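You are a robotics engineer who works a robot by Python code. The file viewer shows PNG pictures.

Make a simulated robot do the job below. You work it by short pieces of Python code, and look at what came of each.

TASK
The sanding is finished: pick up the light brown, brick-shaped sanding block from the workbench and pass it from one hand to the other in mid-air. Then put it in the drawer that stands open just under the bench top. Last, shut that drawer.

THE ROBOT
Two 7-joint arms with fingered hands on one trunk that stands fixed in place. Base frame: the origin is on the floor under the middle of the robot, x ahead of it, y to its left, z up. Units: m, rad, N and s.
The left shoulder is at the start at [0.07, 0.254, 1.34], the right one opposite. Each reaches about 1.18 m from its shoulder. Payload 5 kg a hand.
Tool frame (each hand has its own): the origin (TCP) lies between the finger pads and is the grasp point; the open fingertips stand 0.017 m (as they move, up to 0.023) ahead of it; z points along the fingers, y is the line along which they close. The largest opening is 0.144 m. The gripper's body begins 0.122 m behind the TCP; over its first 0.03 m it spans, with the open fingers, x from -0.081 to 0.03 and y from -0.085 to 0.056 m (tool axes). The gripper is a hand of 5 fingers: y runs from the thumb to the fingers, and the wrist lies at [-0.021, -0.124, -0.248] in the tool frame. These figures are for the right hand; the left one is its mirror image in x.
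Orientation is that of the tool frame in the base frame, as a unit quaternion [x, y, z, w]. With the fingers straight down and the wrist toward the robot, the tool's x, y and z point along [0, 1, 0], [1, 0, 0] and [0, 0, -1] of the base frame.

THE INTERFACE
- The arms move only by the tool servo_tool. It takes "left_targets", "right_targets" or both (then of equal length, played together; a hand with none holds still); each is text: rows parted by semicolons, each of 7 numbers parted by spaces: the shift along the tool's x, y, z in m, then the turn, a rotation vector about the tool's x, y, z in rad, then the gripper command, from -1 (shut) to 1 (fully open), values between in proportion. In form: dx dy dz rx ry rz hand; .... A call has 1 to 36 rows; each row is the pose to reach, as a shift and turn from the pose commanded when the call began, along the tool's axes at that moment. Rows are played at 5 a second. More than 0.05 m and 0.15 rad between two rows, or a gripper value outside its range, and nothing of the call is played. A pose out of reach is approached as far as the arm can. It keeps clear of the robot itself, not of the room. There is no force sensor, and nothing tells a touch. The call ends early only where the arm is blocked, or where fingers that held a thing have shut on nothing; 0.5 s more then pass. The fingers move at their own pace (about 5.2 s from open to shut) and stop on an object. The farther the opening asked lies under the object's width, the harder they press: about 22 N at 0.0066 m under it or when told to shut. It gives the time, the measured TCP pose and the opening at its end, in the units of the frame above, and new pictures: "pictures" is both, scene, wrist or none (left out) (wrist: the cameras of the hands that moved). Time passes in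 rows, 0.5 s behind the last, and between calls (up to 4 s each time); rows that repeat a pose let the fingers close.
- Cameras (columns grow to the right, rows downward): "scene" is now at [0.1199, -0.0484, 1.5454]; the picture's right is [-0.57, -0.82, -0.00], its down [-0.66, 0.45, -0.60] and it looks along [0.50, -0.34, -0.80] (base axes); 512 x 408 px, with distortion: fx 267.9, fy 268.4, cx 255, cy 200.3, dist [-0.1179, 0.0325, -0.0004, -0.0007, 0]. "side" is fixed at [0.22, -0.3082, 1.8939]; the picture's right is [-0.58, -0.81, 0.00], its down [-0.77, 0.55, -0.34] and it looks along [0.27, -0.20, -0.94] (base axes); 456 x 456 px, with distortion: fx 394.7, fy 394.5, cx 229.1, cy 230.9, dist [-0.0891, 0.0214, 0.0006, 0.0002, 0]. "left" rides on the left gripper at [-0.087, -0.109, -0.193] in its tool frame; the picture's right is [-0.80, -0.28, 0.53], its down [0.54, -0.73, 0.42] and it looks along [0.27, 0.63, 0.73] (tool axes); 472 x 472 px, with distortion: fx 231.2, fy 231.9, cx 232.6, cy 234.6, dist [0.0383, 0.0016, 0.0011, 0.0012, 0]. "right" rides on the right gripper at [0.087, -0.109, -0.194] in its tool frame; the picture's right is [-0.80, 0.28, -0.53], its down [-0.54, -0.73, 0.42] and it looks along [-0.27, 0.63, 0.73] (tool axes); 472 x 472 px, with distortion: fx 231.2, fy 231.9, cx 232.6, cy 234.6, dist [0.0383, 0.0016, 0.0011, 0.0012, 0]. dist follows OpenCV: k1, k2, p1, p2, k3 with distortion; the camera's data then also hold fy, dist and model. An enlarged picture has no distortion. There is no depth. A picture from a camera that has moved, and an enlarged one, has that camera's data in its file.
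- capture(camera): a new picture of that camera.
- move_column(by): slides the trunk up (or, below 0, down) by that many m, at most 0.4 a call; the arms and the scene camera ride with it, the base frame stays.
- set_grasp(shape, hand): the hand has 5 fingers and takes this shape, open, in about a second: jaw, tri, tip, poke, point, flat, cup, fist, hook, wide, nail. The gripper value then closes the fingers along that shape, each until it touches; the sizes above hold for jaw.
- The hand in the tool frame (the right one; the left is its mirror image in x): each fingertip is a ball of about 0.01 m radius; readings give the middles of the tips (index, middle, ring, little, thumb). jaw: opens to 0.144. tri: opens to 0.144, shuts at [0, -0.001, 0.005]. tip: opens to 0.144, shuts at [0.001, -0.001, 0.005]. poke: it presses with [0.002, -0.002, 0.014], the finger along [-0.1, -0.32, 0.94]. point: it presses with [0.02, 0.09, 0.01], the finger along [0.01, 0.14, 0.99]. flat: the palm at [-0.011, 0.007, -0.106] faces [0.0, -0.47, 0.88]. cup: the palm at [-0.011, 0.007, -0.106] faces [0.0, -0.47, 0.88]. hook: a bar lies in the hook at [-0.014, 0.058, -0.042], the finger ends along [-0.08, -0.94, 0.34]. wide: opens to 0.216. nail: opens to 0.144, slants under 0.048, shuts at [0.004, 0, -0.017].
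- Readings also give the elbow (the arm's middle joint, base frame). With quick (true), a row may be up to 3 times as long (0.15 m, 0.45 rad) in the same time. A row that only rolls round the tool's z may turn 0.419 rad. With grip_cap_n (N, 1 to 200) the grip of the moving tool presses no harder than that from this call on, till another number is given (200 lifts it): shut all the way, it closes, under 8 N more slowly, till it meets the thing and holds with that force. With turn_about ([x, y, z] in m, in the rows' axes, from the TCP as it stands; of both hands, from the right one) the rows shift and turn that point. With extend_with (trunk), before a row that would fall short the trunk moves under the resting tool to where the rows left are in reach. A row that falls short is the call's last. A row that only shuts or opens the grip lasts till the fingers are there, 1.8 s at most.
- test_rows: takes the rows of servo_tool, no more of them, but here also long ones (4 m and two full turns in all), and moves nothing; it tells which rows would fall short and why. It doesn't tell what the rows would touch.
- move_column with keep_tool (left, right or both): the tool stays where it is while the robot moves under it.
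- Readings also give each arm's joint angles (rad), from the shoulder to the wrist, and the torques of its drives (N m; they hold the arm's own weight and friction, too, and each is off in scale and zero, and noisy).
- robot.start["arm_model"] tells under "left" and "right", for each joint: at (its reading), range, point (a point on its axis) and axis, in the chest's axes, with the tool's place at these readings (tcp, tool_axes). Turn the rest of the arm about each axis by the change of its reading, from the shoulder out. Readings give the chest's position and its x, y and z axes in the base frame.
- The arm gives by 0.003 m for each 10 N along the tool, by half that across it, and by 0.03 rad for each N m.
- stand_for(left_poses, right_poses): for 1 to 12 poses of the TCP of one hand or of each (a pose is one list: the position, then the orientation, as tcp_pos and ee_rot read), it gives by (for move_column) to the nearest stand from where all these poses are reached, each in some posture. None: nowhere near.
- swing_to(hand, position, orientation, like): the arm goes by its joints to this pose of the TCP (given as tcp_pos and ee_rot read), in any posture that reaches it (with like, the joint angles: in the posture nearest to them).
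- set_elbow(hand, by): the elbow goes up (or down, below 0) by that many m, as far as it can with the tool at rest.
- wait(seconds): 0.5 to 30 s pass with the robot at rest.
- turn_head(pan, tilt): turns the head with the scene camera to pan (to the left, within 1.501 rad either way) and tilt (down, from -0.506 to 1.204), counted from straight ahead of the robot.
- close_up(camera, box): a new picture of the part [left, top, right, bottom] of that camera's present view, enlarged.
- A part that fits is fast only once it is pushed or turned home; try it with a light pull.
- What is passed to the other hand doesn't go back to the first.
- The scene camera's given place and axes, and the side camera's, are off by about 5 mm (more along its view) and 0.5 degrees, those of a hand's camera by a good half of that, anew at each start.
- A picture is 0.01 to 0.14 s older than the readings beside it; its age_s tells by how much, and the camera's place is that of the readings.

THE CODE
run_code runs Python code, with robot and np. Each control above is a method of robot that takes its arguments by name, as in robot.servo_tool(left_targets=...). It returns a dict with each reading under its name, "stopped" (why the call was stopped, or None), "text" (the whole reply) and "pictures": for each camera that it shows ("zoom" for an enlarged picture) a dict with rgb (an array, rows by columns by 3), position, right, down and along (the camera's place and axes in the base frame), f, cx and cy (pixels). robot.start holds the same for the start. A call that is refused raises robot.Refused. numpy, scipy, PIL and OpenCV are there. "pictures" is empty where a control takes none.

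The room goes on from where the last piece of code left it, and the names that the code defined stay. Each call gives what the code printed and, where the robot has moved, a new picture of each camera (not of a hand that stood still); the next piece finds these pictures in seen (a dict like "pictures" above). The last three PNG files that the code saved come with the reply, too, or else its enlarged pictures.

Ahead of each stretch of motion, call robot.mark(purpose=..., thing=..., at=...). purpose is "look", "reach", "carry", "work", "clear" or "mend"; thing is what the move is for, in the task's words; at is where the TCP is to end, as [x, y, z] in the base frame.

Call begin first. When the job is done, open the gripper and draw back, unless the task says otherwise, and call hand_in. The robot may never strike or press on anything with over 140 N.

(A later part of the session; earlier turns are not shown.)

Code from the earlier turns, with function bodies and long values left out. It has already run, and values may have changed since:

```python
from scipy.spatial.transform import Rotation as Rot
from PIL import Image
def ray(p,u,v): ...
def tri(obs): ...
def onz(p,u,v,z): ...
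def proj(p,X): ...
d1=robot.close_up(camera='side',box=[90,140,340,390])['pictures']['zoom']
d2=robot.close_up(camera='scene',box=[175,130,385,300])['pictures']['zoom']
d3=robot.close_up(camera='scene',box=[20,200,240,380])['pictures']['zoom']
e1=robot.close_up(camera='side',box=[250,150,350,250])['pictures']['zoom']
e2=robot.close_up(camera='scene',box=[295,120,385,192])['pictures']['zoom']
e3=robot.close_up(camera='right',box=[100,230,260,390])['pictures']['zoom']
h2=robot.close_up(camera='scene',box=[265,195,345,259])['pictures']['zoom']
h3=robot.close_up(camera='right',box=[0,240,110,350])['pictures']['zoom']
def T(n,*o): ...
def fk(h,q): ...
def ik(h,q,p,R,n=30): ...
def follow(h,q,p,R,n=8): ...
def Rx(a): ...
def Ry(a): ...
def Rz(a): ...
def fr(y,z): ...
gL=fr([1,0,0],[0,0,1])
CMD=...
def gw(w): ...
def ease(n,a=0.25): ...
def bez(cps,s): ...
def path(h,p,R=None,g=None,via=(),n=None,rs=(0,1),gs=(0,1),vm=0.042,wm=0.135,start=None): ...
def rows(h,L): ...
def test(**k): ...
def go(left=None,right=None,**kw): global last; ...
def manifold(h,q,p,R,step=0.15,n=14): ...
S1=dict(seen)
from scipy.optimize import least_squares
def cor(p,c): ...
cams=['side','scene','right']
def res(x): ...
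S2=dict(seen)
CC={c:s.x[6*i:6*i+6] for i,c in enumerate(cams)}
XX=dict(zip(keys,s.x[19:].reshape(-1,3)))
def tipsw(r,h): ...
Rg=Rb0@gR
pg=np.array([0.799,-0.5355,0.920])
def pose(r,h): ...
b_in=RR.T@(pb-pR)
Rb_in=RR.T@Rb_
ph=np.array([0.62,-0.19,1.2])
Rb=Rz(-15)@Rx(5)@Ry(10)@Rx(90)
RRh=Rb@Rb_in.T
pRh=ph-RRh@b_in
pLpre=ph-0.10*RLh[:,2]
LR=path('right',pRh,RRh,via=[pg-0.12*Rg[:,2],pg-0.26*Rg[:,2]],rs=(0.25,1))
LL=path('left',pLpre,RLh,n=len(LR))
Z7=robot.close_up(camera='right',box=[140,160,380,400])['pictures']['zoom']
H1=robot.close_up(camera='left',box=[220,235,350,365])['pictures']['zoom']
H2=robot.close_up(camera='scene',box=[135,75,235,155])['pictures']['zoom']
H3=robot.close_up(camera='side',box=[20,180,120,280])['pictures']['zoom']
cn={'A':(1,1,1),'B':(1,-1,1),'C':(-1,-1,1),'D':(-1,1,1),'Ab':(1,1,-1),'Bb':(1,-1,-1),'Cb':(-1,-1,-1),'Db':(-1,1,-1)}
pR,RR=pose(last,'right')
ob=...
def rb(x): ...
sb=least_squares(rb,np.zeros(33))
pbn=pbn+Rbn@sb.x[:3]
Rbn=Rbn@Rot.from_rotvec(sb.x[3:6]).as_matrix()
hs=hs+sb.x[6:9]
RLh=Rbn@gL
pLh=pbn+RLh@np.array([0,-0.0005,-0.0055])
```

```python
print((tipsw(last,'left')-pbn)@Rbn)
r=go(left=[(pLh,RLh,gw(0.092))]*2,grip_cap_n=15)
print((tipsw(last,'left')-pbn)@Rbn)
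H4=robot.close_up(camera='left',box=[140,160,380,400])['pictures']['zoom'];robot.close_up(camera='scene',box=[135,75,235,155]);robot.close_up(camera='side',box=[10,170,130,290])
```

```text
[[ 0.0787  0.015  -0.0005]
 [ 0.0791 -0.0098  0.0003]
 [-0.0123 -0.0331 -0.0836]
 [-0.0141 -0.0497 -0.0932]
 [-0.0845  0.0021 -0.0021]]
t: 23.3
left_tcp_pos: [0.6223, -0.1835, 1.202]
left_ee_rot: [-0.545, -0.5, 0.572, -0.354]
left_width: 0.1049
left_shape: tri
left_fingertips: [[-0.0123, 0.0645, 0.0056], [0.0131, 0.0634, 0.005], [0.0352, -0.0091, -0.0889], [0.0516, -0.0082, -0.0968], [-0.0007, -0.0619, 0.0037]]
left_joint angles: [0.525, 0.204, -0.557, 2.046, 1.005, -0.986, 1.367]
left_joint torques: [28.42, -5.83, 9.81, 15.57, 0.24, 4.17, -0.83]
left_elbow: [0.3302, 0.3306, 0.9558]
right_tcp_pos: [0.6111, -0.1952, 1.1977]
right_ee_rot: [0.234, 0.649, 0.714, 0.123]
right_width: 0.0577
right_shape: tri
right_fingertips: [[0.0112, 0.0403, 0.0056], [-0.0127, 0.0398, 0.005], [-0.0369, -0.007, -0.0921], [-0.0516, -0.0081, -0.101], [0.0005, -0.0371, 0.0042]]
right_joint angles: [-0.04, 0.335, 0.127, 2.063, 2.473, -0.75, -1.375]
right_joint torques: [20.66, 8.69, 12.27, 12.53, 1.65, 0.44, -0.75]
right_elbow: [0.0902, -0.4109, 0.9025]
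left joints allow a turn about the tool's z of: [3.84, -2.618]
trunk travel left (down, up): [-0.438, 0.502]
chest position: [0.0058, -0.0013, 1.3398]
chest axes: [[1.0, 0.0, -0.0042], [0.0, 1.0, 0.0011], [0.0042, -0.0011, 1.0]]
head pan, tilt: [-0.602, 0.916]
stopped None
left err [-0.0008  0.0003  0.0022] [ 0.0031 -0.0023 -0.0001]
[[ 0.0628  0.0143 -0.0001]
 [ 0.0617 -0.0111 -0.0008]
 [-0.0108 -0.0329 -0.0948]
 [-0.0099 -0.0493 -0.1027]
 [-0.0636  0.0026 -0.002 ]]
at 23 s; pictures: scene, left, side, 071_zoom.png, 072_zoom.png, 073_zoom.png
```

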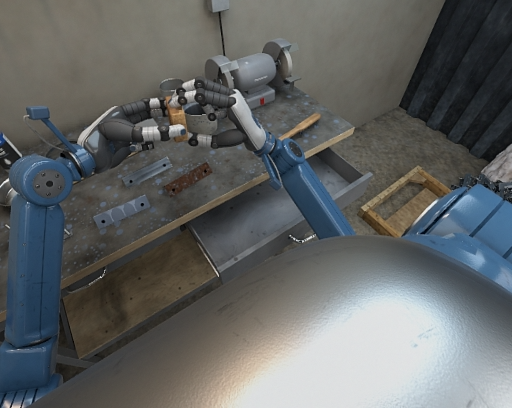

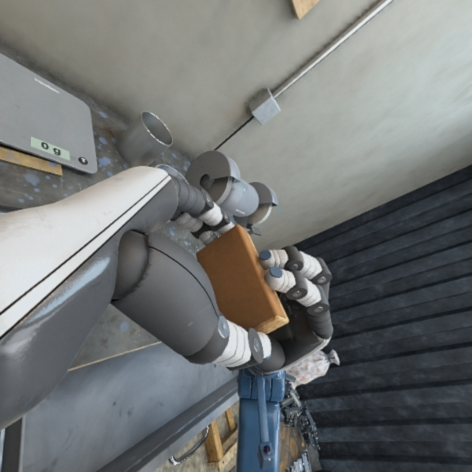

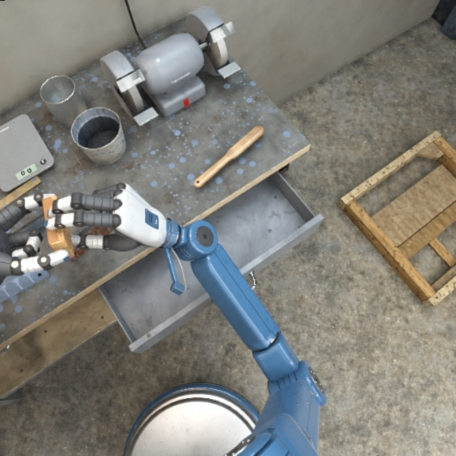

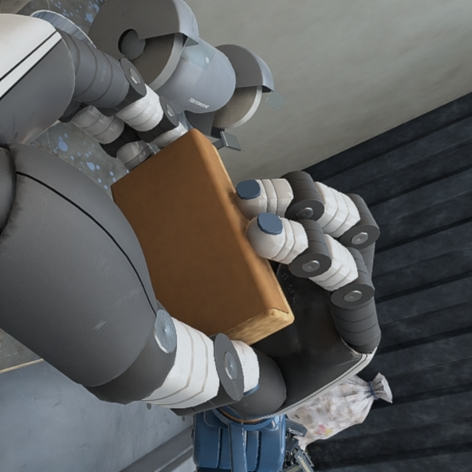

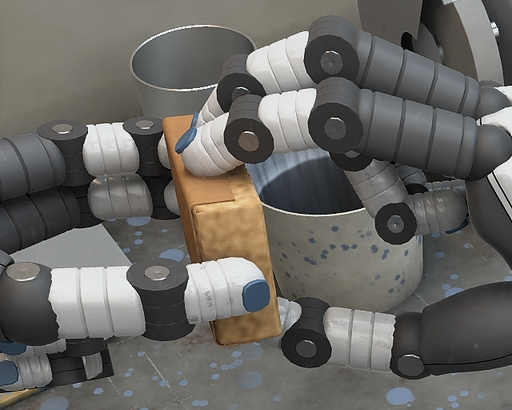

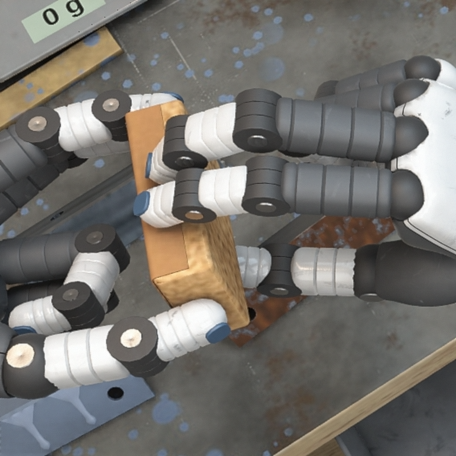

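```python
d3c=cor(d3,CC['scene'])
print('shut neighbour handle',onz(d3c,178,186,0.801),'front bottom',onz(d3c,60,241,0.745),onz(d3c,330,97,0.745))
print('open front bottom',onz(cor(h3,CC['right']),0,202,0.745),onz(cor(h3,CC['right']),0,202,0.73),onz(cor(h2,CC['scene']),512,71,0.745),onz(cor(d1,CC['side']),95,385,0.745))
print('bench edge',onz(cor(S2['right'],CC['right']),100,91,0.901),onz(cor(d2,CC['scene']),0,217,0.901),onz(cor(e3,CC['right']),243,0,0.901))
pL,RL=pose(last,'left');bl=RL.T@(pbn-pL);Rbl=RL.T@Rbn;print(bl)
qRn=np.array(last['right_joint angles']);qLn=np.array(last['left_joint angles'])
for yaw in (10,25):
  for pit in (20,30):
    Rp=Rz(yaw)@Ry(pit)@fr([0,0,1],[1,0,0]);pp=np.array([0.345,-0.585,0.805])
    LR=path('right',pp,Rp,via=[pRh-0.22*RRh[:,2],[0.30,-0.60,1.02]],rs=(0.2,1))
    a=follow('right',qRn,pp,Rp);b=follow('right',a[0],pp+[0.26,0,0],Rp)
    print(yaw,pit,len(LR),a,b,fk('right',a[0])[2][[3,5]].ravel())
    print(robot.test_rows(right_targets=rows('right',LR+[(pp+[0.27,0,0],Rp,0)]))['text'].split('\n')[0])
for yp in (-0.30,-0.35,-0.4):
    Rpl=fr([0,-1,0],[0,0,-1]);ppl=np.array([0.49,yp,0.772])
    LL=path('left',ppl+[0,0,0.15],Rpl,via=[ppl+[0,0,0.36]],rs=(0,0.85))
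    print(yp,len(LL),robot.test_rows(left_targets=rows('left',LL+[(ppl,Rpl,0)]))['text'].split('\n')[0])
    a=follow('left',qLn,ppl,Rpl);print(a,fk('left',a[0])[2][[3,5]].ravel())
for q in manifold('left',a[0],np.array([0.49,-0.32,0.772]),Rpl,0.3,10):print(q.round(2),fk('left',q)[2][3].round(2))
```

```text
shut neighbour handle [0.6043 0.2057 0.801 ] front bottom [0.6539 0.3765 0.745 ] [ 0.6519 -0.0122  0.745 ]
open front bottom [ 0.4039 -0.4265  0.745 ] [ 0.406  -0.4222  0.73  ] [ 0.4045 -0.6676  0.745 ] [ 0.405  -0.1341  0.745 ]
bench edge [ 0.5976 -0.4683  0.901 ] [ 0.597 -0.095  0.901] [ 0.5975 -0.6224  0.901 ]
[0.0019 0.0017 0.0058]
10 20 24 (array([-0.5689,  0.1059,  0.8382,  1.5501,  2.5412, -1.218 , -2.0483]), np.float64(1.4920064134364381), np.float64(0.32117288744508743), np.float64(9.245758074328553e-05)) (array([-0.1788,  0.2412,  0.6295,  1.3668,  2.3998, -0.9713, -2.0497]), np.float64(0.5860369724654068), np.float64(0.3410568027910812), np.float64(3.7362040392432745e-06)) [-0.1603 -0.3303  0.9369  0.0771 -0.6538  0.773 ]
every row is in reach
10 30 24 (array([-0.659 ,  0.1375,  0.8116,  1.6795,  2.4402, -1.047 , -1.9483]), np.float64(1.364565937155095), np.float64(0.3820412989670521), np.float64(7.748908198508711e-05)) (array([-0.2641,  0.3139,  0.5609,  1.5029,  2.286 , -0.7721, -1.8818]), np.float64(0.6326947527108282), np.float64(0.44407408927228076), np.float64(4.092339949871291e-06)) [-0.1935 -0.3442  0.9607  0.0757 -0.654   0.8214]
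every row is in reach
25 20 24 (array([-0.5472,  0.2808,  0.7763,  1.3999,  2.5511, -1.4247, -1.9893]), np.float64(1.546533711060066), np.float64(0.30170523883747347), np.float64(9.221481154046612e-05)) (array([-0.1126,  0.4068,  0.549 ,  1.1658,  2.4237, -1.2224, -1.9815]), np.float64(0.6205662071816891), np.float64(0.3278028100052657), np.float64(5.13289180876557e-06)) [-0.1399 -0.4082  0.948   0.104  -0.7208  0.7731]
every row is in reach
25 30 24 (array([-0.6355,  0.3094,  0.7686,  1.5323,  2.4596, -1.2706, -1.917 ]), np.float64(1.4139264727102223), np.float64(0.3529838191542183), np.float64(9.635651234088148e-05)) (array([-0.1943,  0.4643,  0.5054,  1.3124,  2.3297, -1.0503, -1.8562]), np.float64(0.6495603462315266), np.float64(0.4200538091005912), np.float64(4.663423869716485e-06)) [-0.1708 -0.4205  0.9715  0.1028 -0.7214  0.8214]
every row is in reach
-0.3 24 left hand would fall short: row 14, 15, 16, 17, 18, 19, 20, 21, 22, 23, 24, 25 (row 14: the arm would meet the other arm; short by 0.019 m and 0.14 rad; another posture of the arm reaches the last pose; with extend_with the robot looks for a place from which the rows are in reach)
(array([ 0.7822,  0.0567, -1.379 ,  1.5483,  0.913 , -1.0169, -0.2251]), np.float64(2.0860726500220084), np.float64(0.45810823083096597), np.float64(6.67898825245042e-05)) [ 0.4047  0.2444  1.0111  0.5113 -0.1756  1.0203]
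-0.35 24 left hand would fall short: row 13, 14, 15, 16, 17, 18, 19, 20, 21, 22, 23, 24, 25 (row 13: the arm would meet the other arm; short by 0.02 m and 0.14 rad; another posture of the arm reaches the last pose; with extend_with the robot looks for a place from which the rows are in reach)
(array([ 0.8109, -0.0463, -1.4099,  1.4337,  0.9181, -0.9883, -0.2113]), np.float64(2.113359959526969), np.float64(0.3550906003751722), np.float64(8.768887730020642e-05)) [ 0.4108  0.196   1.0224  0.5113 -0.2256  1.0203]
-0.4 24 left hand would fall short: row 12, 13, 14, 15, 16, 17, 18, 19, 20, 21, 22, 23, 24, 25 (row 12: the arm would meet the other arm; short by 0.004 m and 0.017 rad; another posture of the arm reaches the last pose; with extend_with the robot looks for a place from which the rows are in reach)
(array([ 0.8362, -0.1546, -1.4353,  1.3015,  0.9337, -0.9551, -0.2134]), np.float64(2.1697812367027143), np.float64(0.24686057540410528), np.float64(6.396753432500402e-05)) [ 0.4116  0.1459  1.0364  0.5113 -0.2756  1.0203]
[ 1.68 -0.34 -2.47  1.5   0.41 -0.06  1.49] [0.5  0.08 1.36]
[ 1.67 -0.33 -2.46  1.5   0.62 -0.07  1.27] [0.51 0.08 1.35]
[ 1.65 -0.31 -2.44  1.5   0.82 -0.08  1.05] [0.51 0.09 1.35]
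[ 1.63 -0.29 -2.41  1.5   1.   -0.11  0.83] [0.51 0.1  1.34]
[ 1.59 -0.25 -2.35  1.5   1.16 -0.17  0.61] [0.52 0.11 1.32]
[ 1.51 -0.18 -2.25  1.5   1.23 -0.27  0.42] [0.52 0.14 1.29]
[ 1.4  -0.1  -2.11  1.5   1.22 -0.41  0.27] [0.52 0.18 1.24]
[ 1.26 -0.03 -1.94  1.5   1.17 -0.56  0.14] [0.51 0.21 1.18]
[ 1.12  0.01 -1.77  1.5   1.11 -0.71  0.03] [0.49 0.22 1.13]
[ 0.97  0.03 -1.6   1.5   1.02 -0.85 -0.08] [0.46 0.23 1.07]
[ 0.83  0.02 -1.43  1.5   0.93 -0.98 -0.19] [0.42 0.23 1.03]
[ 0.68 -0.01 -1.26  1.5   0.84 -1.1  -0.31] [0.37 0.21 0.98]
[ 0.55 -0.07 -1.09  1.5   0.73 -1.21 -0.43] [0.32 0.19 0.95]
[ 0.42 -0.15 -0.94  1.5   0.6  -1.31 -0.57] [0.27 0.16 0.93]
[ 0.3  -0.25 -0.79  1.5   0.47 -1.4  -0.71] [0.23 0.11 0.92]
[ 0.2  -0.36 -0.65  1.5   0.33 -1.46 -0.86] [0.18 0.07 0.92]
[ 0.17 -0.4  -0.6   1.5   0.28 -1.48 -0.91] [0.17 0.05 0.93]
[ 0.17 -0.4  -0.6   1.5   0.28 -1.48 -0.91] [0.17 0.05 0.93]
[ 0.17 -0.4  -0.6   1.5   0.28 -1.48 -0.91] [0.17 0.05 0.93]
[ 0.17 -0.4  -0.6   1.5   0.28 -1.48 -0.91] [0.17 0.05 0.93]
[ 0.17 -0.4  -0.6   1.5   0.28 -1.48 -0.91] [0.17 0.05 0.93]
at 23 s; pictures: scene, side
```

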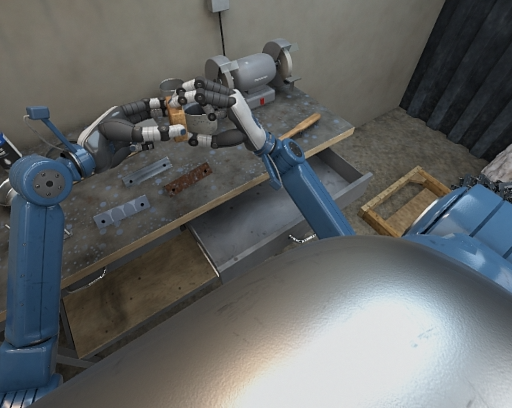

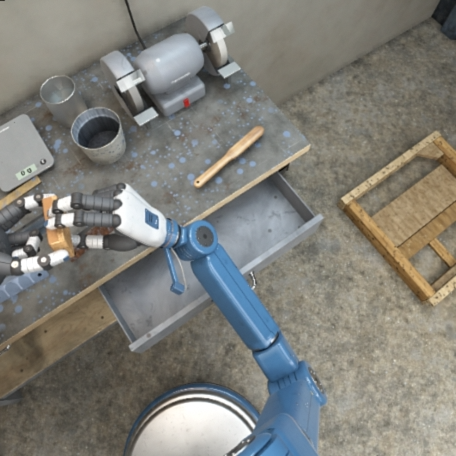

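```python
Rp=Rz(10)@Ry(15)@fr([0,-1,0],[1,0,0]);pp=np.array([0.35,-0.61,0.80])
st=(pRh,RRh,gw(0.095))
LR=path('right',pp,Rp,gw(0.02),via=[pRh-0.22*RRh[:,2],[0.29,-0.62,1.0]],rs=(0.15,1),gs=(0.2,0.9),start=st,n=25)
Rpl=fr([0,-1,0],[0,0,-1]);ppl=np.array([0.49,-0.32,0.772])
LL=path('left',ppl+[0,0,0.17],Rpl,via=[ppl+[0,0,0.38]],rs=(0,0.9),n=23)
LRa=LR+[LR[-1]]*4;LLa=[tuple(CMD['left'])]*6+LL
test(left=LLa+[(ppl,Rpl,0)],right=LRa+[LR[-1]])
test(right=LR+[(pp+[0.29,0,0],Rp,0)])
for p,R,g in LR[::2]:print(p,(p+np.array([[0,.07,0.015],[0,-.07,0.015],[-0.08,0,-0.04]])@R.T)[:,0].max().round(3))
print(follow('right',qRn,pp,Rp))
```

```text
every row is in reach
left fingertips at the last pose, as now bent (base frame): [[0.477, -0.384, 0.767], [0.502, -0.383, 0.768], [0.524, -0.311, 0.862], [0.54, -0.311, 0.87], [0.489, -0.258, 0.769]]
right fingertips at the last pose, as now bent (base frame): [[0.366, -0.649, 0.81], [0.358, -0.649, 0.786], [0.251, -0.621, 0.789], [0.24, -0.621, 0.776], [0.348, -0.573, 0.8]]
every row is in reach
right fingertips at the last pose, as now bent (base frame): [[0.656, -0.649, 0.81], [0.648, -0.649, 0.786], [0.541, -0.621, 0.789], [0.53, -0.621, 0.776], [0.638, -0.573, 0.8]]
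[ 0.6108 -0.1969  1.1982] 0.66
[ 0.5993 -0.2166  1.1963] 0.649
[ 0.5745 -0.2567  1.189 ] 0.624
[ 0.5349 -0.3161  1.1704] 0.578
[ 0.491  -0.3781  1.1411] 0.522
[ 0.448  -0.4369  1.1033] 0.483
[ 0.4087 -0.4905  1.0582] 0.448
[ 0.3758 -0.5366  1.0069] 0.416
[ 0.3521 -0.5733  0.9507] 0.391
[ 0.3404 -0.5984  0.8906] 0.376
[ 0.3414 -0.6087  0.8407] 0.372
[ 0.3472 -0.6103  0.8102] 0.375
[ 0.35 -0.61  0.8 ] 0.376
(array([-0.8065,  0.0537,  0.6072,  1.9413,  2.8623, -0.1069, -0.9906]), np.float64(1.4977280768194887), np.float64(0.0), np.float64(5.950300402913541e-05))
at 23 s; pictures: scene, side
```

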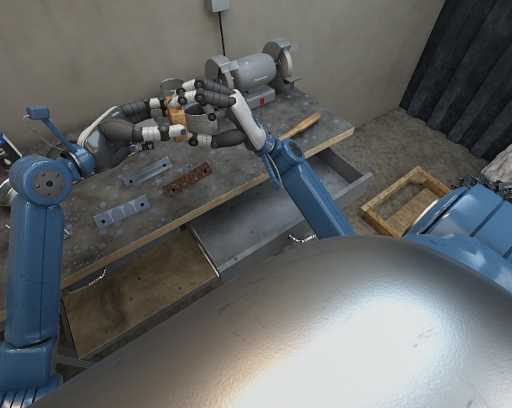

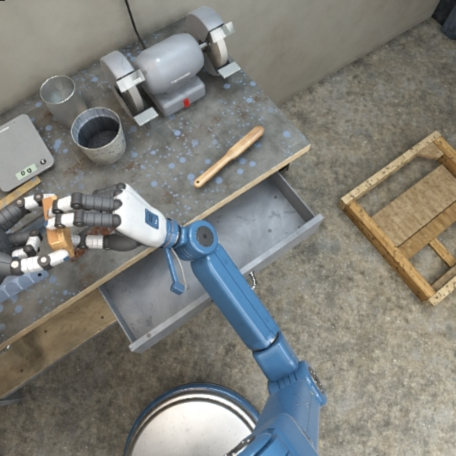

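```python
Rp=Rz(18)@Ry(10)@Rx(-25)@fr([0,-1,0],[1,0,0]);pp=np.array([0.35,-0.61,0.79]);print(Rp)
print(follow('right',qRn,pp,Rp))
LR=path('right',pp,Rp,gw(0.015),via=[pRh-0.22*RRh[:,2],[0.28,-0.62,1.0]],rs=(0.15,1),gs=(0.2,0.9),start=st,n=25)
LRa=LR+[LR[-1]]*4;LLa=[tuple(CMD['left'])]*6+LL
t1=test(left=LLa+[(ppl,Rpl,0)],right=LRa+[LR[-1]]);t2=test(right=LR+[(pp+[0.29,0,0],Rp,0)])
if t1['text'].startswith('every') and t2['text'].startswith('every'):
    robot.mark(purpose='clear',thing='sanding block',at=pp.tolist())
    r=go(right=[st])
    if r['right_width']>0.08 and r['left_width']>0.1:
        robot.mark(purpose='carry',thing='sanding block',at=ppl.tolist())
        r=go(left=LLa,right=LRa)
        H5=robot.close_up(camera='left',box=[140,160,380,400])['pictures']['zoom']
```

```text
[[ 0.0191  0.3499  0.9366]
 [ 0.4506 -0.8393  0.3043]
 [ 0.8925  0.4162 -0.1736]]
(array([-0.6671,  0.079 ,  0.6928,  1.6349,  2.8325, -0.6953, -1.2887]), np.float64(1.2140796913471765), np.float64(0.029868749865615385), np.float64(8.686606609736537e-05))
every row is in reach
left fingertips at the last pose, as now bent (base frame): [[0.477, -0.384, 0.767], [0.502, -0.383, 0.768], [0.524, -0.311, 0.862], [0.54, -0.311, 0.87], [0.489, -0.258, 0.769]]
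right fingertips at the last pose, as now bent (base frame): [[0.37, -0.637, 0.817], [0.368, -0.648, 0.794], [0.26, -0.65, 0.772], [0.252, -0.657, 0.758], [0.341, -0.577, 0.775]]
every row is in reach
right fingertips at the last pose, as now bent (base frame): [[0.66, -0.637, 0.817], [0.658, -0.648, 0.794], [0.55, -0.65, 0.772], [0.542, -0.657, 0.758], [0.631, -0.577, 0.775]]
t: 25.1
left_tcp_pos: [0.6218, -0.1834, 1.2021]
left_ee_rot: [-0.545, -0.5, 0.572, -0.354]
left_width: 0.1048
left_shape: tri
left_fingertips: [[-0.0122, 0.0629, 0.0063], [0.0131, 0.0634, 0.005], [0.0361, -0.0056, -0.0932], [0.0535, -0.0083, -0.1007], [0.0005, -0.0629, 0.0038]]
left_joint angles: [0.525, 0.204, -0.557, 2.046, 1.005, -0.986, 1.367]
left_joint torques: [28.12, -7.75, 10.94, 13.63, -0.44, 4.32, -0.71]
left_elbow: [0.3302, 0.3306, 0.9558]
right_tcp_pos: [0.6133, -0.1949, 1.1998]
right_ee_rot: [0.235, 0.648, 0.714, 0.122]
right_width: 0.0961
right_shape: tri
right_fingertips: [[0.0124, 0.0578, 0.0063], [-0.0126, 0.0584, 0.0062], [-0.0352, -0.0095, -0.0789], [-0.0512, -0.012, -0.0894], [-0.0003, -0.0588, 0.004]]
right_joint angles: [-0.038, 0.335, 0.127, 2.063, 2.473, -0.75, -1.375]
right_joint torques: [19.42, 8.23, 12.42, 14.02, 1.74, -0.34, -0.64]
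right_elbow: [0.0859, -0.4128, 0.8977]
right joints allow a turn about the tool's z of: [1.571, -2.618]
trunk travel left (down, up): [-0.438, 0.502]
chest position: [0.0058, -0.0013, 1.3398]
chest axes: [[1.0, 0.0, -0.0042], [0.0, 1.0, 0.0011], [0.0042, -0.0011, 1.0]]
head pan, tilt: [-0.602, 0.916]
stopped None
right err [ 0.0011 -0.0005  0.0015] [ 0.0039  0.0059 -0.0021]
t: 31.2
left_tcp_pos: [0.4897, -0.3183, 0.9441]
left_ee_rot: [1.0, 0.0, 0.0, 0.0]
left_width: 0.107
left_shape: tri
left_fingertips: [[-0.0122, 0.0629, 0.0063], [0.0125, 0.063, 0.0065], [0.0361, -0.0056, -0.0932], [0.0535, -0.0083, -0.1007], [-0.0003, -0.0635, 0.005]]
left_joint angles: [1.021, 0.023, -1.347, 1.717, 1.044, -1.178, -0.01]
left_joint torques: [31.3, -12.57, 18.96, 10.08, -0.87, 3.27, -0.48]
left_elbow: [0.4766, 0.2302, 1.1002]
right_tcp_pos: [0.3485, -0.6099, 0.7915]
right_ee_rot: [0.714, 0.282, 0.64, 0.039]
right_width: 0.0135
right_shape: tri
right_fingertips: [[0.0113, 0.0181, 0.006], [-0.0126, 0.0183, 0.0052], [-0.0352, -0.0095, -0.0789], [-0.0519, -0.0122, -0.0885], [0.0005, -0.0192, 0.0052]]
right_joint angles: [-0.595, -0.007, 0.81, 1.641, 2.597, -0.75, -1.117]
right_joint torques: [-7.01, 9.26, 14.09, 14.32, 1.82, -2.59, -0.77]
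right_elbow: [-0.1737, -0.2754, 0.9416]
left joints allow a turn about the tool's z of: [1.745, -1.571]
right joints allow a turn about the tool's z of: [1.222, -2.443]
trunk travel left (down, up): [-0.438, 0.502]
chest position: [0.0034, -0.0031, 1.3405]
chest axes: [[1.0, 0.0, -0.0026], [0.0, 1.0, 0.0024], [0.0026, -0.0024, 1.0]]
head pan, tilt: [-0.602, 0.916]
stopped None
left err [-0.0003  0.0017  0.0021] [-0.  0.  0.]
right err [-0.0015  0.0001  0.0015] [-0.002   0.0041  0.0013]
at 31 s; pictures: scene, right, left, side, 090_zoom.png
```

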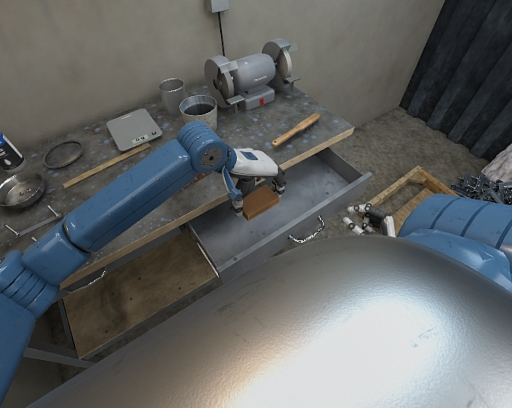

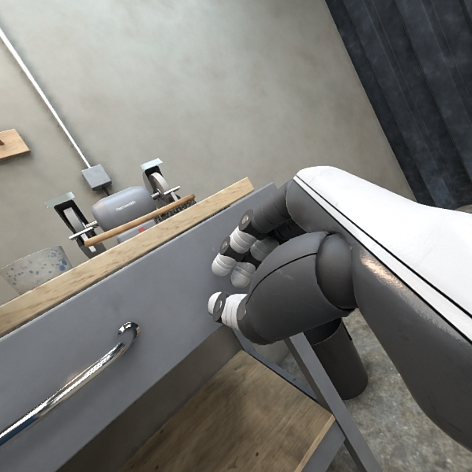

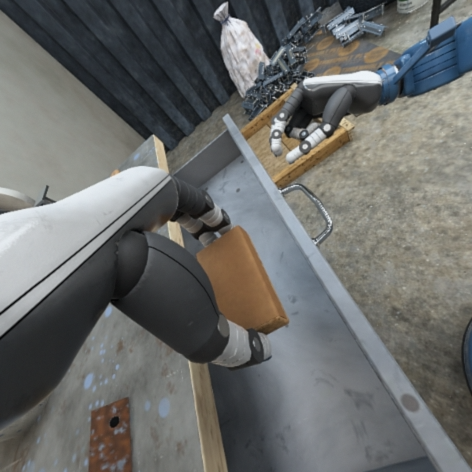

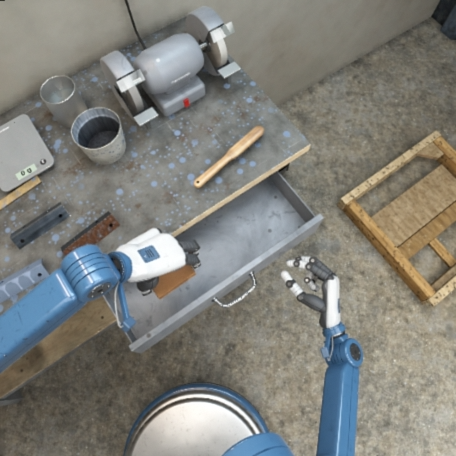

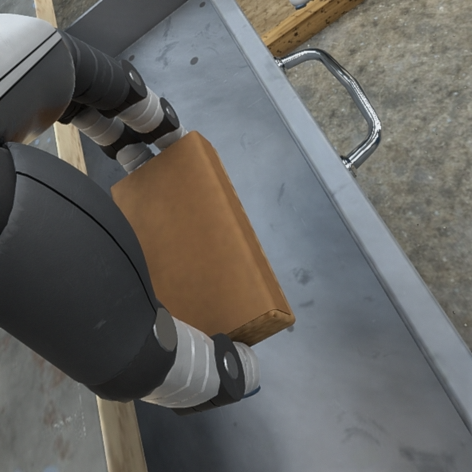

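```python
S3=dict(seen)
Xs=T('small spot',(cor(d1,CC['side']),154,263),(cor(d2,CC['scene']),185,242),(cor(H5,CC['left']),291,327))
T('f1',(cor(e1,CC['side']),115,216),(cor(e2,CC['scene']),184,296),(cor(e3,CC['right']),271,177),(cor(H5,CC['left']),194,60))
T('f1 hand cams',(cor(e3,CC['right']),271,177),(cor(H5,CC['left']),194,60))
print(proj(cor(S1['right'],CC['right']),Xs),proj(cor(S2['right'],CC['right']),Xs))
print('handle posts in left',proj(cor(H5,CC['left']),[XX['hr'],XX['hl'],XX['hm']]))
pL,RL=pose(last,'left')
Q=robot.close_up(camera='scene',box=[215,160,305,232])['pictures']['zoom']
for k,v in cn.items():
    X=pL+RL@(bl+Rbl@(hs*v));print(k,X,proj(cor(H5,CC['left']),X).round(),proj(cor(Q,CC['scene']),X).round())
Image.fromarray(Q['rgb']).save('q.png')
Image.fromarray(S1['right']['rgb'][60:220,0:160]).resize((640,640),Image.BICUBIC).save('a.png')
Image.fromarray(S3['left']['rgb'][250:450,240:440]).resize((600,600),Image.BICUBIC).save('b.png')
```

```text
small spot [ 0.5147 -0.3128  0.7452] [0.0002 0.001  0.0009]
f1 [ 0.5536 -0.7325  0.7271] [0.0216 0.0249 0.0211 0.0667]
f1 hand cams [ 0.539  -0.7301  0.7061] [0.0437 0.0437]
[[ 84.6324 132.551 ]] [[89.4389 78.8344]]
handle posts in left [[279.4871  60.6583]
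 [348.6    161.8648]
 [351.8063  79.3015]]
A [ 0.4605 -0.3734  0.9244] [[217. 147.]] [[359. 246.]]
B [ 0.5228 -0.3733  0.9242] [[137. 200.]] [[287. 170.]]
C [ 0.5227 -0.2666  0.9242] [[185. 372.]] [[118. 261.]]
D [ 0.4603 -0.2667  0.9245] [[294. 316.]] [[187. 345.]]
Ab [ 0.4606 -0.3734  0.9525] [[192. 125.]] [[363. 212.]]
Bb [ 0.5229 -0.3733  0.9522] [[108. 184.]] [[289. 135.]]
Cb [ 0.5228 -0.2666  0.9523] [[152. 368.]] [[115. 227.]]
Db [ 0.4604 -0.2667  0.9525] [[270. 305.]] [[185. 313.]]
at 31 s; pictures: q.png, a.png, b.png
```

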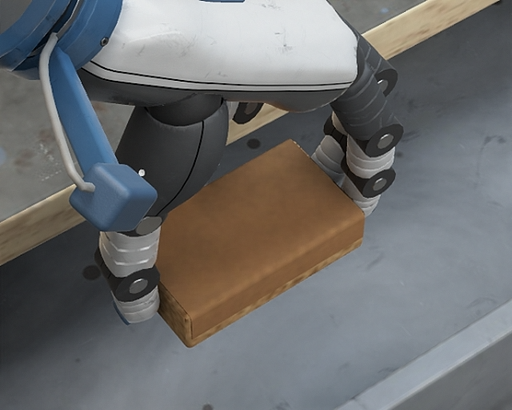

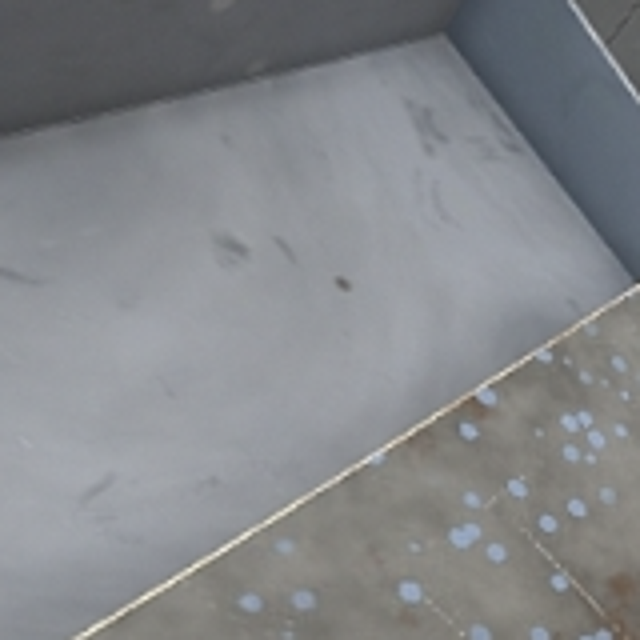

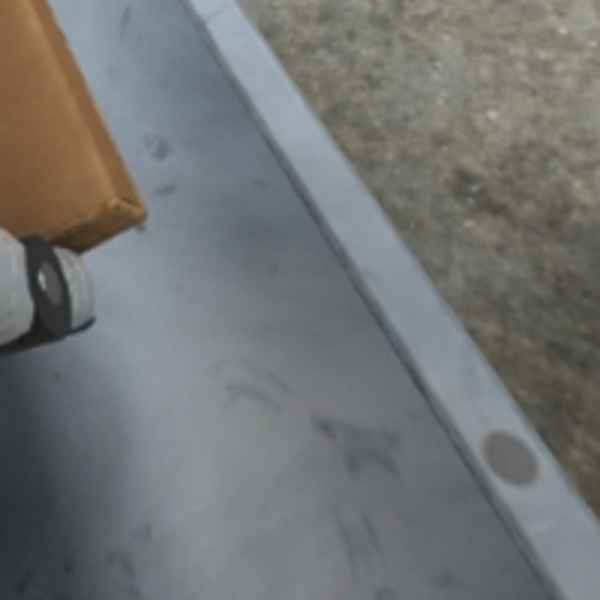

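```python
T('small spot',(cor(d1,CC['side']),154,263),(cor(d2,CC['scene']),185,242),(cor(H5,CC['left']),291,327),(cor(S1['right'],CC['right']),85.2,130.6))
T('small spot hands',(cor(H5,CC['left']),291,327),(cor(S1['right'],CC['right']),85.2,130.6))
T('dash',(cor(S3['left'],CC['left']),240+165/3-.33,250+190/3-.33),(cor(S1['right'],CC['right']),285/4-.38,60+248/4-.38))
T('f2',(cor(e1,CC['side']),89,368),(cor(e2,CC['scene']),177,411),(cor(e3,CC['right']),134,215),(cor(H5,CC['left']),194,60))
def onx(p,u,v,x):
    o,d=ray(p,u,v);return o+d*(x-o[0])/d[0]
rc=cor(S3['right'],CC['right'])
print('front bottom',onx(rc,130,405,0.403),'top',onx(rc,130,267,0.403),'post',onx(rc,129,331,0.403))
```

```text
small spot [ 0.5134 -0.312   0.749 ] [0.0009 0.0009 0.0012 0.0004]
small spot hands [ 0.5134 -0.311   0.7486] [0.0004 0.0004]
dash [ 0.4924 -0.322   0.7499] [0.0009 0.0009]
f2 [ 0.4875 -0.6496  0.7498] [0.0003 0.0015 0.0006 0.0012]
front bottom [ 0.403  -0.4817  0.7403] top [ 0.403  -0.5457  0.8546] post [ 0.403  -0.5136  0.7998]
at 31 s; pictures: none, as the robot has not moved
```

```python
ppl=np.array([0.49,-0.32,0.7665])
robot.mark(purpose='carry',thing='sanding block',at=ppl.tolist())
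p0=CMD['left'][0];g=CMD['left'][2]
ss=[0.05,0.18,0.36,0.55,0.72,0.84,0.92,0.965,0.99,1.0]
r=go(left=[(p0+(ppl-p0)*s,Rpl,g) for s in ss])
H6=robot.close_up(camera='left',box=[140,160,380,400])['pictures']['zoom'];robot.close_up(camera='scene',box=[190,170,310,266])
```

```text
t: 33.5
left_tcp_pos: [0.4882, -0.3187, 0.7691]
left_ee_rot: [1.0, -0.001, -0.001, -0.001]
left_width: 0.1065
left_shape: tri
left_fingertips: [[-0.0122, 0.0629, 0.0063], [0.0125, 0.063, 0.0065], [0.0361, -0.0056, -0.0932], [0.0535, -0.0083, -0.1007], [-0.0003, -0.0635, 0.005]]
left_joint angles: [0.852, 0.028, -1.471, 1.513, 0.944, -0.949, -0.162]
left_joint torques: [28.97, -15.64, 16.52, 12.39, -0.6, 3.06, -0.53]
left_elbow: [0.4227, 0.2308, 1.0332]
right_tcp_pos: [0.349, -0.6093, 0.7904]
right_ee_rot: [0.713, 0.282, 0.641, 0.038]
right_width: 0.0135
right_shape: tri
right_fingertips: [[0.0113, 0.0181, 0.006], [-0.0126, 0.0183, 0.0052], [-0.0352, -0.0095, -0.0789], [-0.0519, -0.0122, -0.0885], [0.0005, -0.0192, 0.0052]]
right_joint angles: [-0.595, -0.009, 0.81, 1.641, 2.595, -0.75, -1.117]
right_joint torques: [-6.6, 9.47, 14.09, 14.49, 1.8, -2.58, -0.77]
right_elbow: [-0.171, -0.2762, 0.9357]
left joints allow a turn about the tool's z of: [1.396, -1.396]
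trunk travel left (down, up): [-0.438, 0.502]
chest position: [0.0031, -0.0029, 1.3402]
chest axes: [[1.0, 0.0, -0.0024], [0.0, 1.0, 0.0023], [0.0024, -0.0023, 1.0]]
head pan, tilt: [-0.602, 0.916]
stopped None
left err [-0.0018  0.0013  0.0026] [ 0.002  0.002 -0.002]
at 34 s; pictures: scene, left, side, 094_zoom.png, 095_zoom.png
```

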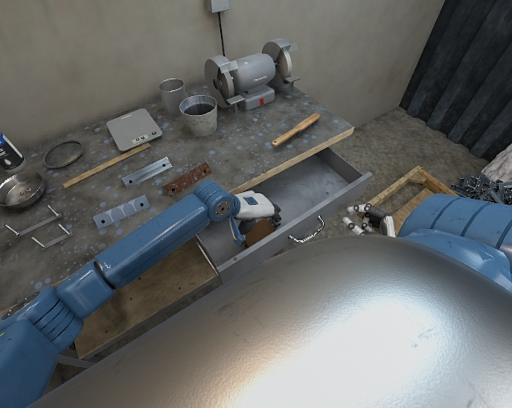

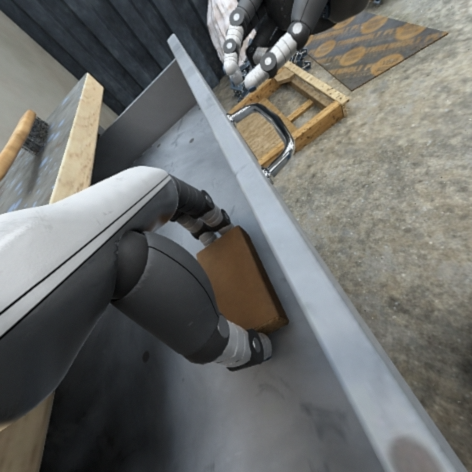

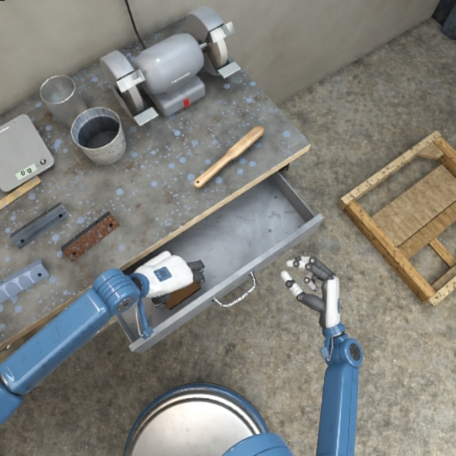

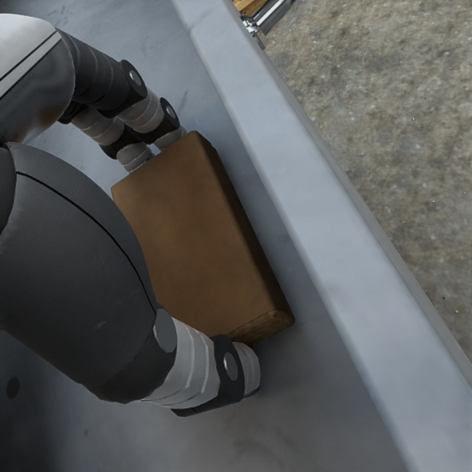

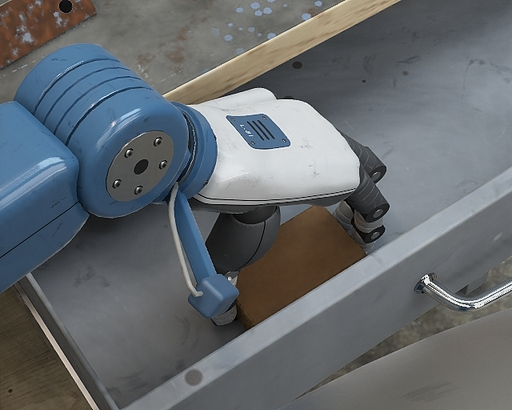

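```python
pup=np.array([0.48,-0.27,1.01])
robot.mark(purpose='clear',thing='sanding block',at=pup.tolist())
st=(ppl,Rpl,1.0)
r=go(left=[st]+path('left',pup,Rpl,1.0,via=[ppl+[0,0,0.18]],start=st))
robot.close_up(camera='scene',box=[175,130,385,300])
```

```text
t: 37.5
left_tcp_pos: [0.478, -0.271, 1.011]
left_ee_rot: [1.0, 0.0, 0.0, 0.001]
left_width: 0.137
left_shape: tri
left_fingertips: [[-0.0131, 0.0808, 0.0054], [0.0108, 0.0813, 0.0058], [0.0356, -0.0102, -0.0787], [0.0509, -0.0104, -0.0884], [0.0003, -0.0833, 0.0024]]
left_joint angles: [1.08, 0.103, -1.276, 1.88, 1.114, -1.272, 0.056]
left_joint torques: [32.24, -9.32, 20.27, 7.63, -0.99, 3.21, -0.45]
left_elbow: [0.4874, 0.2646, 1.1287]
right_tcp_pos: [0.3491, -0.6094, 0.7903]
right_ee_rot: [0.713, 0.282, 0.641, 0.038]
right_width: 0.0135
right_shape: tri
right_fingertips: [[0.0113, 0.0181, 0.006], [-0.0126, 0.0183, 0.0052], [-0.0352, -0.0095, -0.0789], [-0.0519, -0.0122, -0.0885], [0.0005, -0.0192, 0.0052]]
right_joint angles: [-0.595, -0.009, 0.81, 1.642, 2.597, -0.75, -1.115]
right_joint torques: [-7.2, 9.69, 13.77, 14.54, 1.8, -2.51, -0.8]
right_elbow: [-0.1747, -0.2759, 0.9404]
left joints allow a turn about the tool's z of: [2.793, -1.396]
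trunk travel left (down, up): [-0.438, 0.502]
chest position: [0.0031, -0.0025, 1.3398]
chest axes: [[1.0, 0.0, -0.0026], [0.0, 1.0, 0.0021], [0.0026, -0.0021, 1.0]]
head pan, tilt: [-0.602, 0.916]
stopped None
left err [-0.002 -0.001  0.001] [-0.002  0.     0.   ]
at 38 s; pictures: scene, left, side, 098_zoom.png
```

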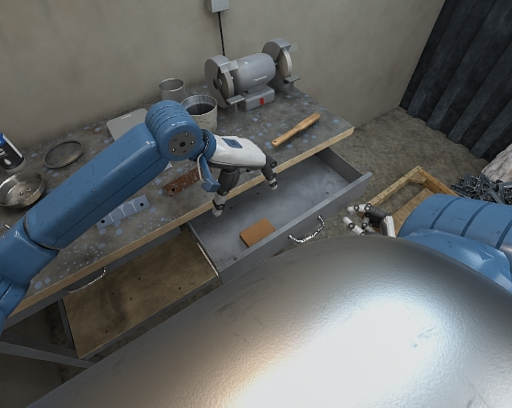

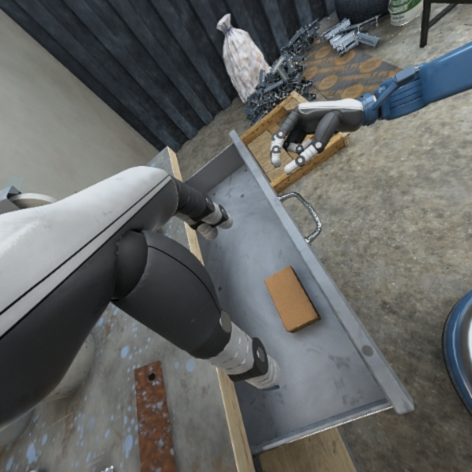

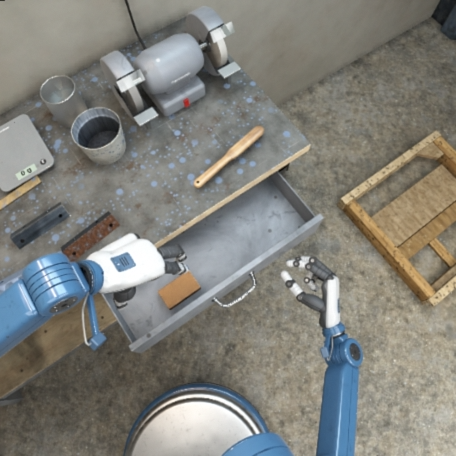

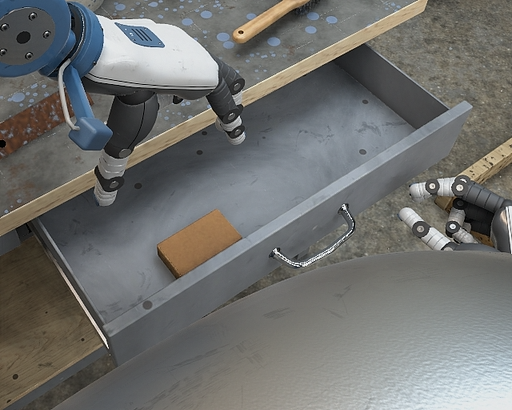

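```python
robot.mark(purpose='work',thing='drawer',at=[0.626,-0.61,0.79])
xs=0.35+np.cumsum([.008,.012,.009,.008,.010,.014,.018]+[.02]*7+[.016,.012,.008,.005]);print(xs)
g=CMD['right'][2]
r=go(right=[(np.array([x,-0.61,0.79]),Rp,g) for x in xs],grip_cap_n=200)
print(tipsw(r,'right'))
W1=robot.close_up(camera='right',box=[0,130,340,470])['pictures']['zoom']
```

```text
[0.358 0.37  0.379 0.387 0.397 0.411 0.429 0.449 0.469 0.489 0.509 0.529 0.549 0.569 0.585 0.597 0.605 0.61 ]
t: 41.8
left_tcp_pos: [0.4783, -0.2712, 1.0107]
left_ee_rot: [1.0, 0.0, 0.0, 0.0]
left_width: 0.137
left_shape: tri
left_fingertips: [[-0.0131, 0.0808, 0.0054], [0.0108, 0.0813, 0.0058], [0.0356, -0.0102, -0.0787], [0.0509, -0.0104, -0.0884], [0.0003, -0.0833, 0.0024]]
left_joint angles: [1.08, 0.103, -1.278, 1.881, 1.112, -1.274, 0.058]
left_joint torques: [31.67, -10.6, 19.2, 7.49, -0.96, 3.19, -0.44]
left_elbow: [0.4899, 0.2673, 1.1271]
right_tcp_pos: [0.6087, -0.6103, 0.7902]
right_ee_rot: [0.713, 0.282, 0.641, 0.038]
right_width: 0.0146
right_shape: tri
right_fingertips: [[0.0135, 0.0176, 0.0061], [-0.0126, 0.0183, 0.0052], [-0.0352, -0.0095, -0.0789], [-0.0519, -0.0122, -0.0885], [0.0005, -0.0192, 0.0052]]
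right_joint angles: [-0.216, 0.131, 0.616, 1.473, 2.485, -0.485, -1.154]
right_joint torques: [13.74, 15.15, 10.14, 17.79, 1.21, -2.48, -0.8]
right_elbow: [0.002, -0.3378, 0.8845]
right joints allow a turn about the tool's z of: [1.047, -2.443]
trunk travel left (down, up): [-0.438, 0.502]
chest position: [0.0045, -0.0027, 1.3387]
chest axes: [[1.0, 0.0, -0.0037], [0.0, 1.0, 0.0023], [0.0037, -0.0023, 1.0]]
head pan, tilt: [-0.602, 0.916]
stopped None
right err [-0.0013 -0.0003  0.0002] [-0.0001  0.002   0.0032]
[[ 0.6209 -0.6171  0.8085]
 [ 0.6198 -0.6297  0.7856]
 [ 0.5309 -0.6424  0.7687]
 [ 0.5206 -0.6507  0.7543]
 [ 0.6068 -0.5924  0.7818]]
at 42 s; pictures: scene, right, side, 101_zoom.png
```

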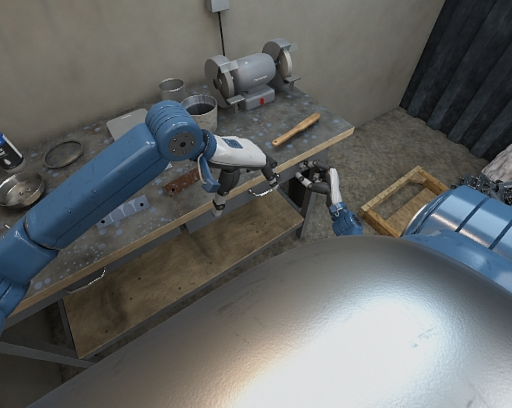

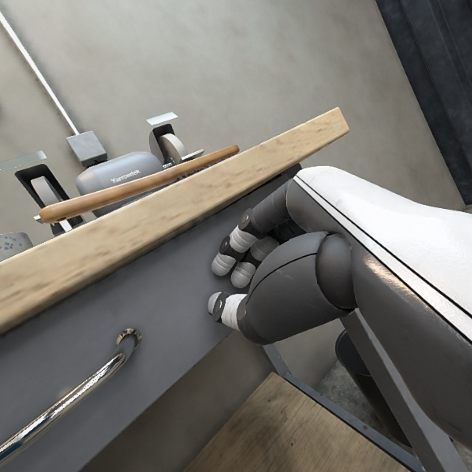

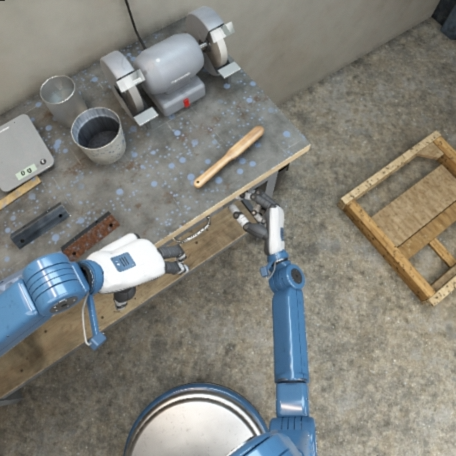

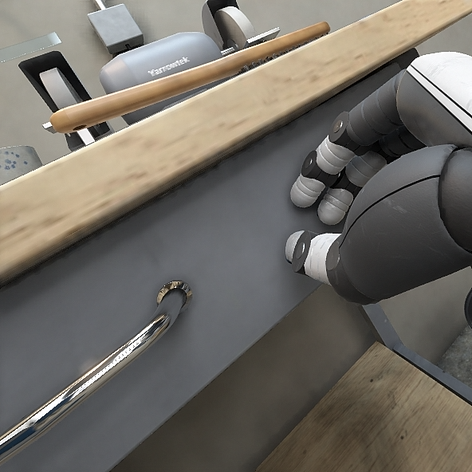

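```python
V1=robot.close_up(camera='scene',box=[150,195,240,267])['pictures']['zoom']
V2=robot.close_up(camera='scene',box=[235,140,345,228])['pictures']['zoom']
V3=robot.capture(camera='left')['pictures']['left']
Image.fromarray(V1['rgb']).save('v1.png');Image.fromarray(V2['rgb']).save('v2.png');Image.fromarray(V3['rgb']).resize((944,944),Image.BICUBIC).save('v3.png')
```

```text
at 44 s; pictures: v1.png, v2.png, v3.png
```

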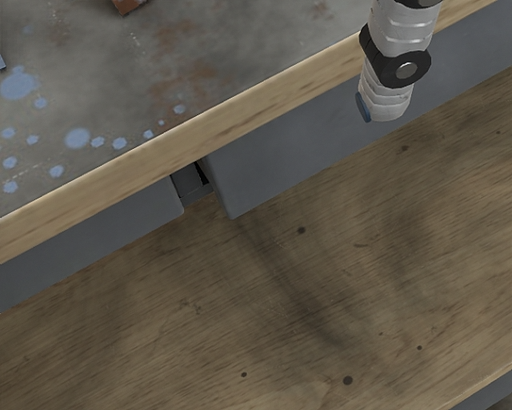

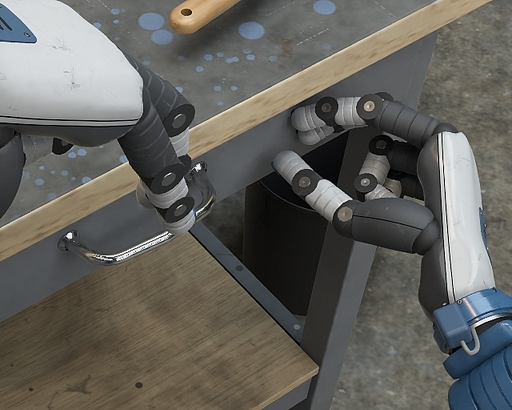

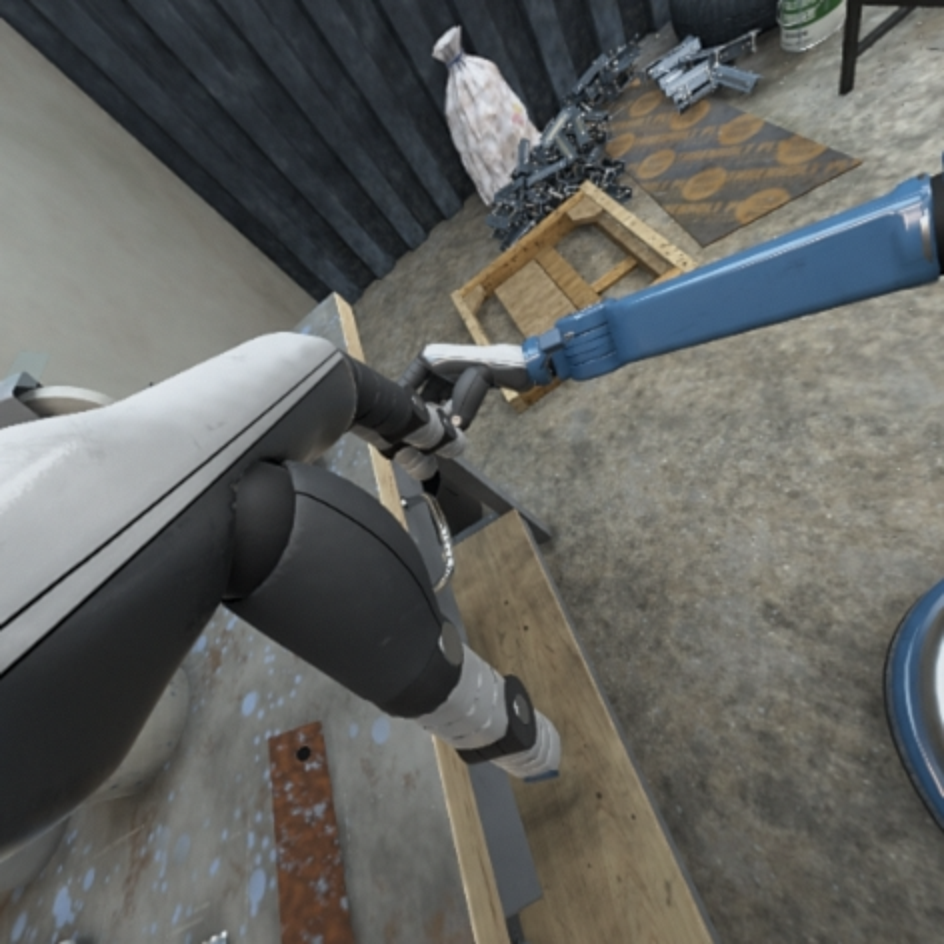

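```python
vc=cor(V1,CC['scene'])
a=onz(vc,232,220,0.74);b=onz(vc,184,214,0.74);print(a,b,onz(vc,512,66,0.74),onz(vc,0,313,0.74))
gap=b[0]-a[0];print('gap',gap)
xe=0.61+gap+0.003
robot.mark(purpose='work',thing='drawer',at=[float(xe),-0.61,0.787])
r=go(right=path('right',np.array([xe,-0.61,0.787]),n=5))
print(tipsw(r,'right'))
V1=robot.close_up(camera='scene',box=[150,195,240,267])['pictures']['zoom']
V2=robot.close_up(camera='scene',box=[235,140,345,228])['pictures']['zoom']
```

```text
[ 0.6307 -0.1334  0.74  ] [ 0.6517 -0.1106  0.74  ] [ 0.6313 -0.3415  0.74  ] [0.6518 0.0091 0.74  ]
gap 0.02098850152922982
t: 45.6
left_tcp_pos: [0.4778, -0.2712, 1.0109]
left_ee_rot: [1.0, -0.001, 0.0, 0.0]
left_width: 0.137
left_shape: tri
left_fingertips: [[-0.0131, 0.0808, 0.0054], [0.0108, 0.0813, 0.0058], [0.0356, -0.0102, -0.0787], [0.0509, -0.0104, -0.0884], [0.0003, -0.0833, 0.0024]]
left_joint angles: [1.08, 0.103, -1.278, 1.881, 1.112, -1.274, 0.058]
left_joint torques: [30.93, -9.13, 19.72, 8.08, -0.99, 3.26, -0.34]
left_elbow: [0.4899, 0.2673, 1.1271]
right_tcp_pos: [0.6312, -0.6091, 0.7877]
right_ee_rot: [0.713, 0.281, 0.642, 0.04]
right_width: 0.0143
right_shape: tri
right_fingertips: [[0.0124, 0.016, 0.0052], [-0.0126, 0.0183, 0.0052], [-0.0352, -0.0095, -0.0789], [-0.0519, -0.0122, -0.0885], [0.0005, -0.0192, 0.0052]]
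right_joint angles: [-0.168, 0.134, 0.611, 1.433, 2.47, -0.482, -1.161]
right_joint torques: [14.77, 13.21, 8.0, 17.03, 0.58, -2.69, -0.94]
right_elbow: [0.0211, -0.3351, 0.8807]
right joints allow a turn about the tool's z of: [1.047, -2.269]
trunk travel left (down, up): [-0.438, 0.502]
chest position: [0.0041, -0.0027, 1.3387]
chest axes: [[1.0, -0.0004, -0.0034], [0.0004, 1.0, 0.0023], [0.0034, -0.0023, 1.0]]
head pan, tilt: [-0.602, 0.916]
stopped None
right err [-0.0028  0.0009  0.0007] [-0.0011 -0.0007 -0.0007]
[[ 0.6419 -0.6153  0.8045]
 [ 0.6422 -0.6286  0.7832]
 [ 0.5533 -0.641   0.766 ]
 [ 0.543  -0.6492  0.7517]
 [ 0.6294 -0.5912  0.7792]]
at 46 s; pictures: scene, right, side, 107_zoom.png, 108_zoom.png
```

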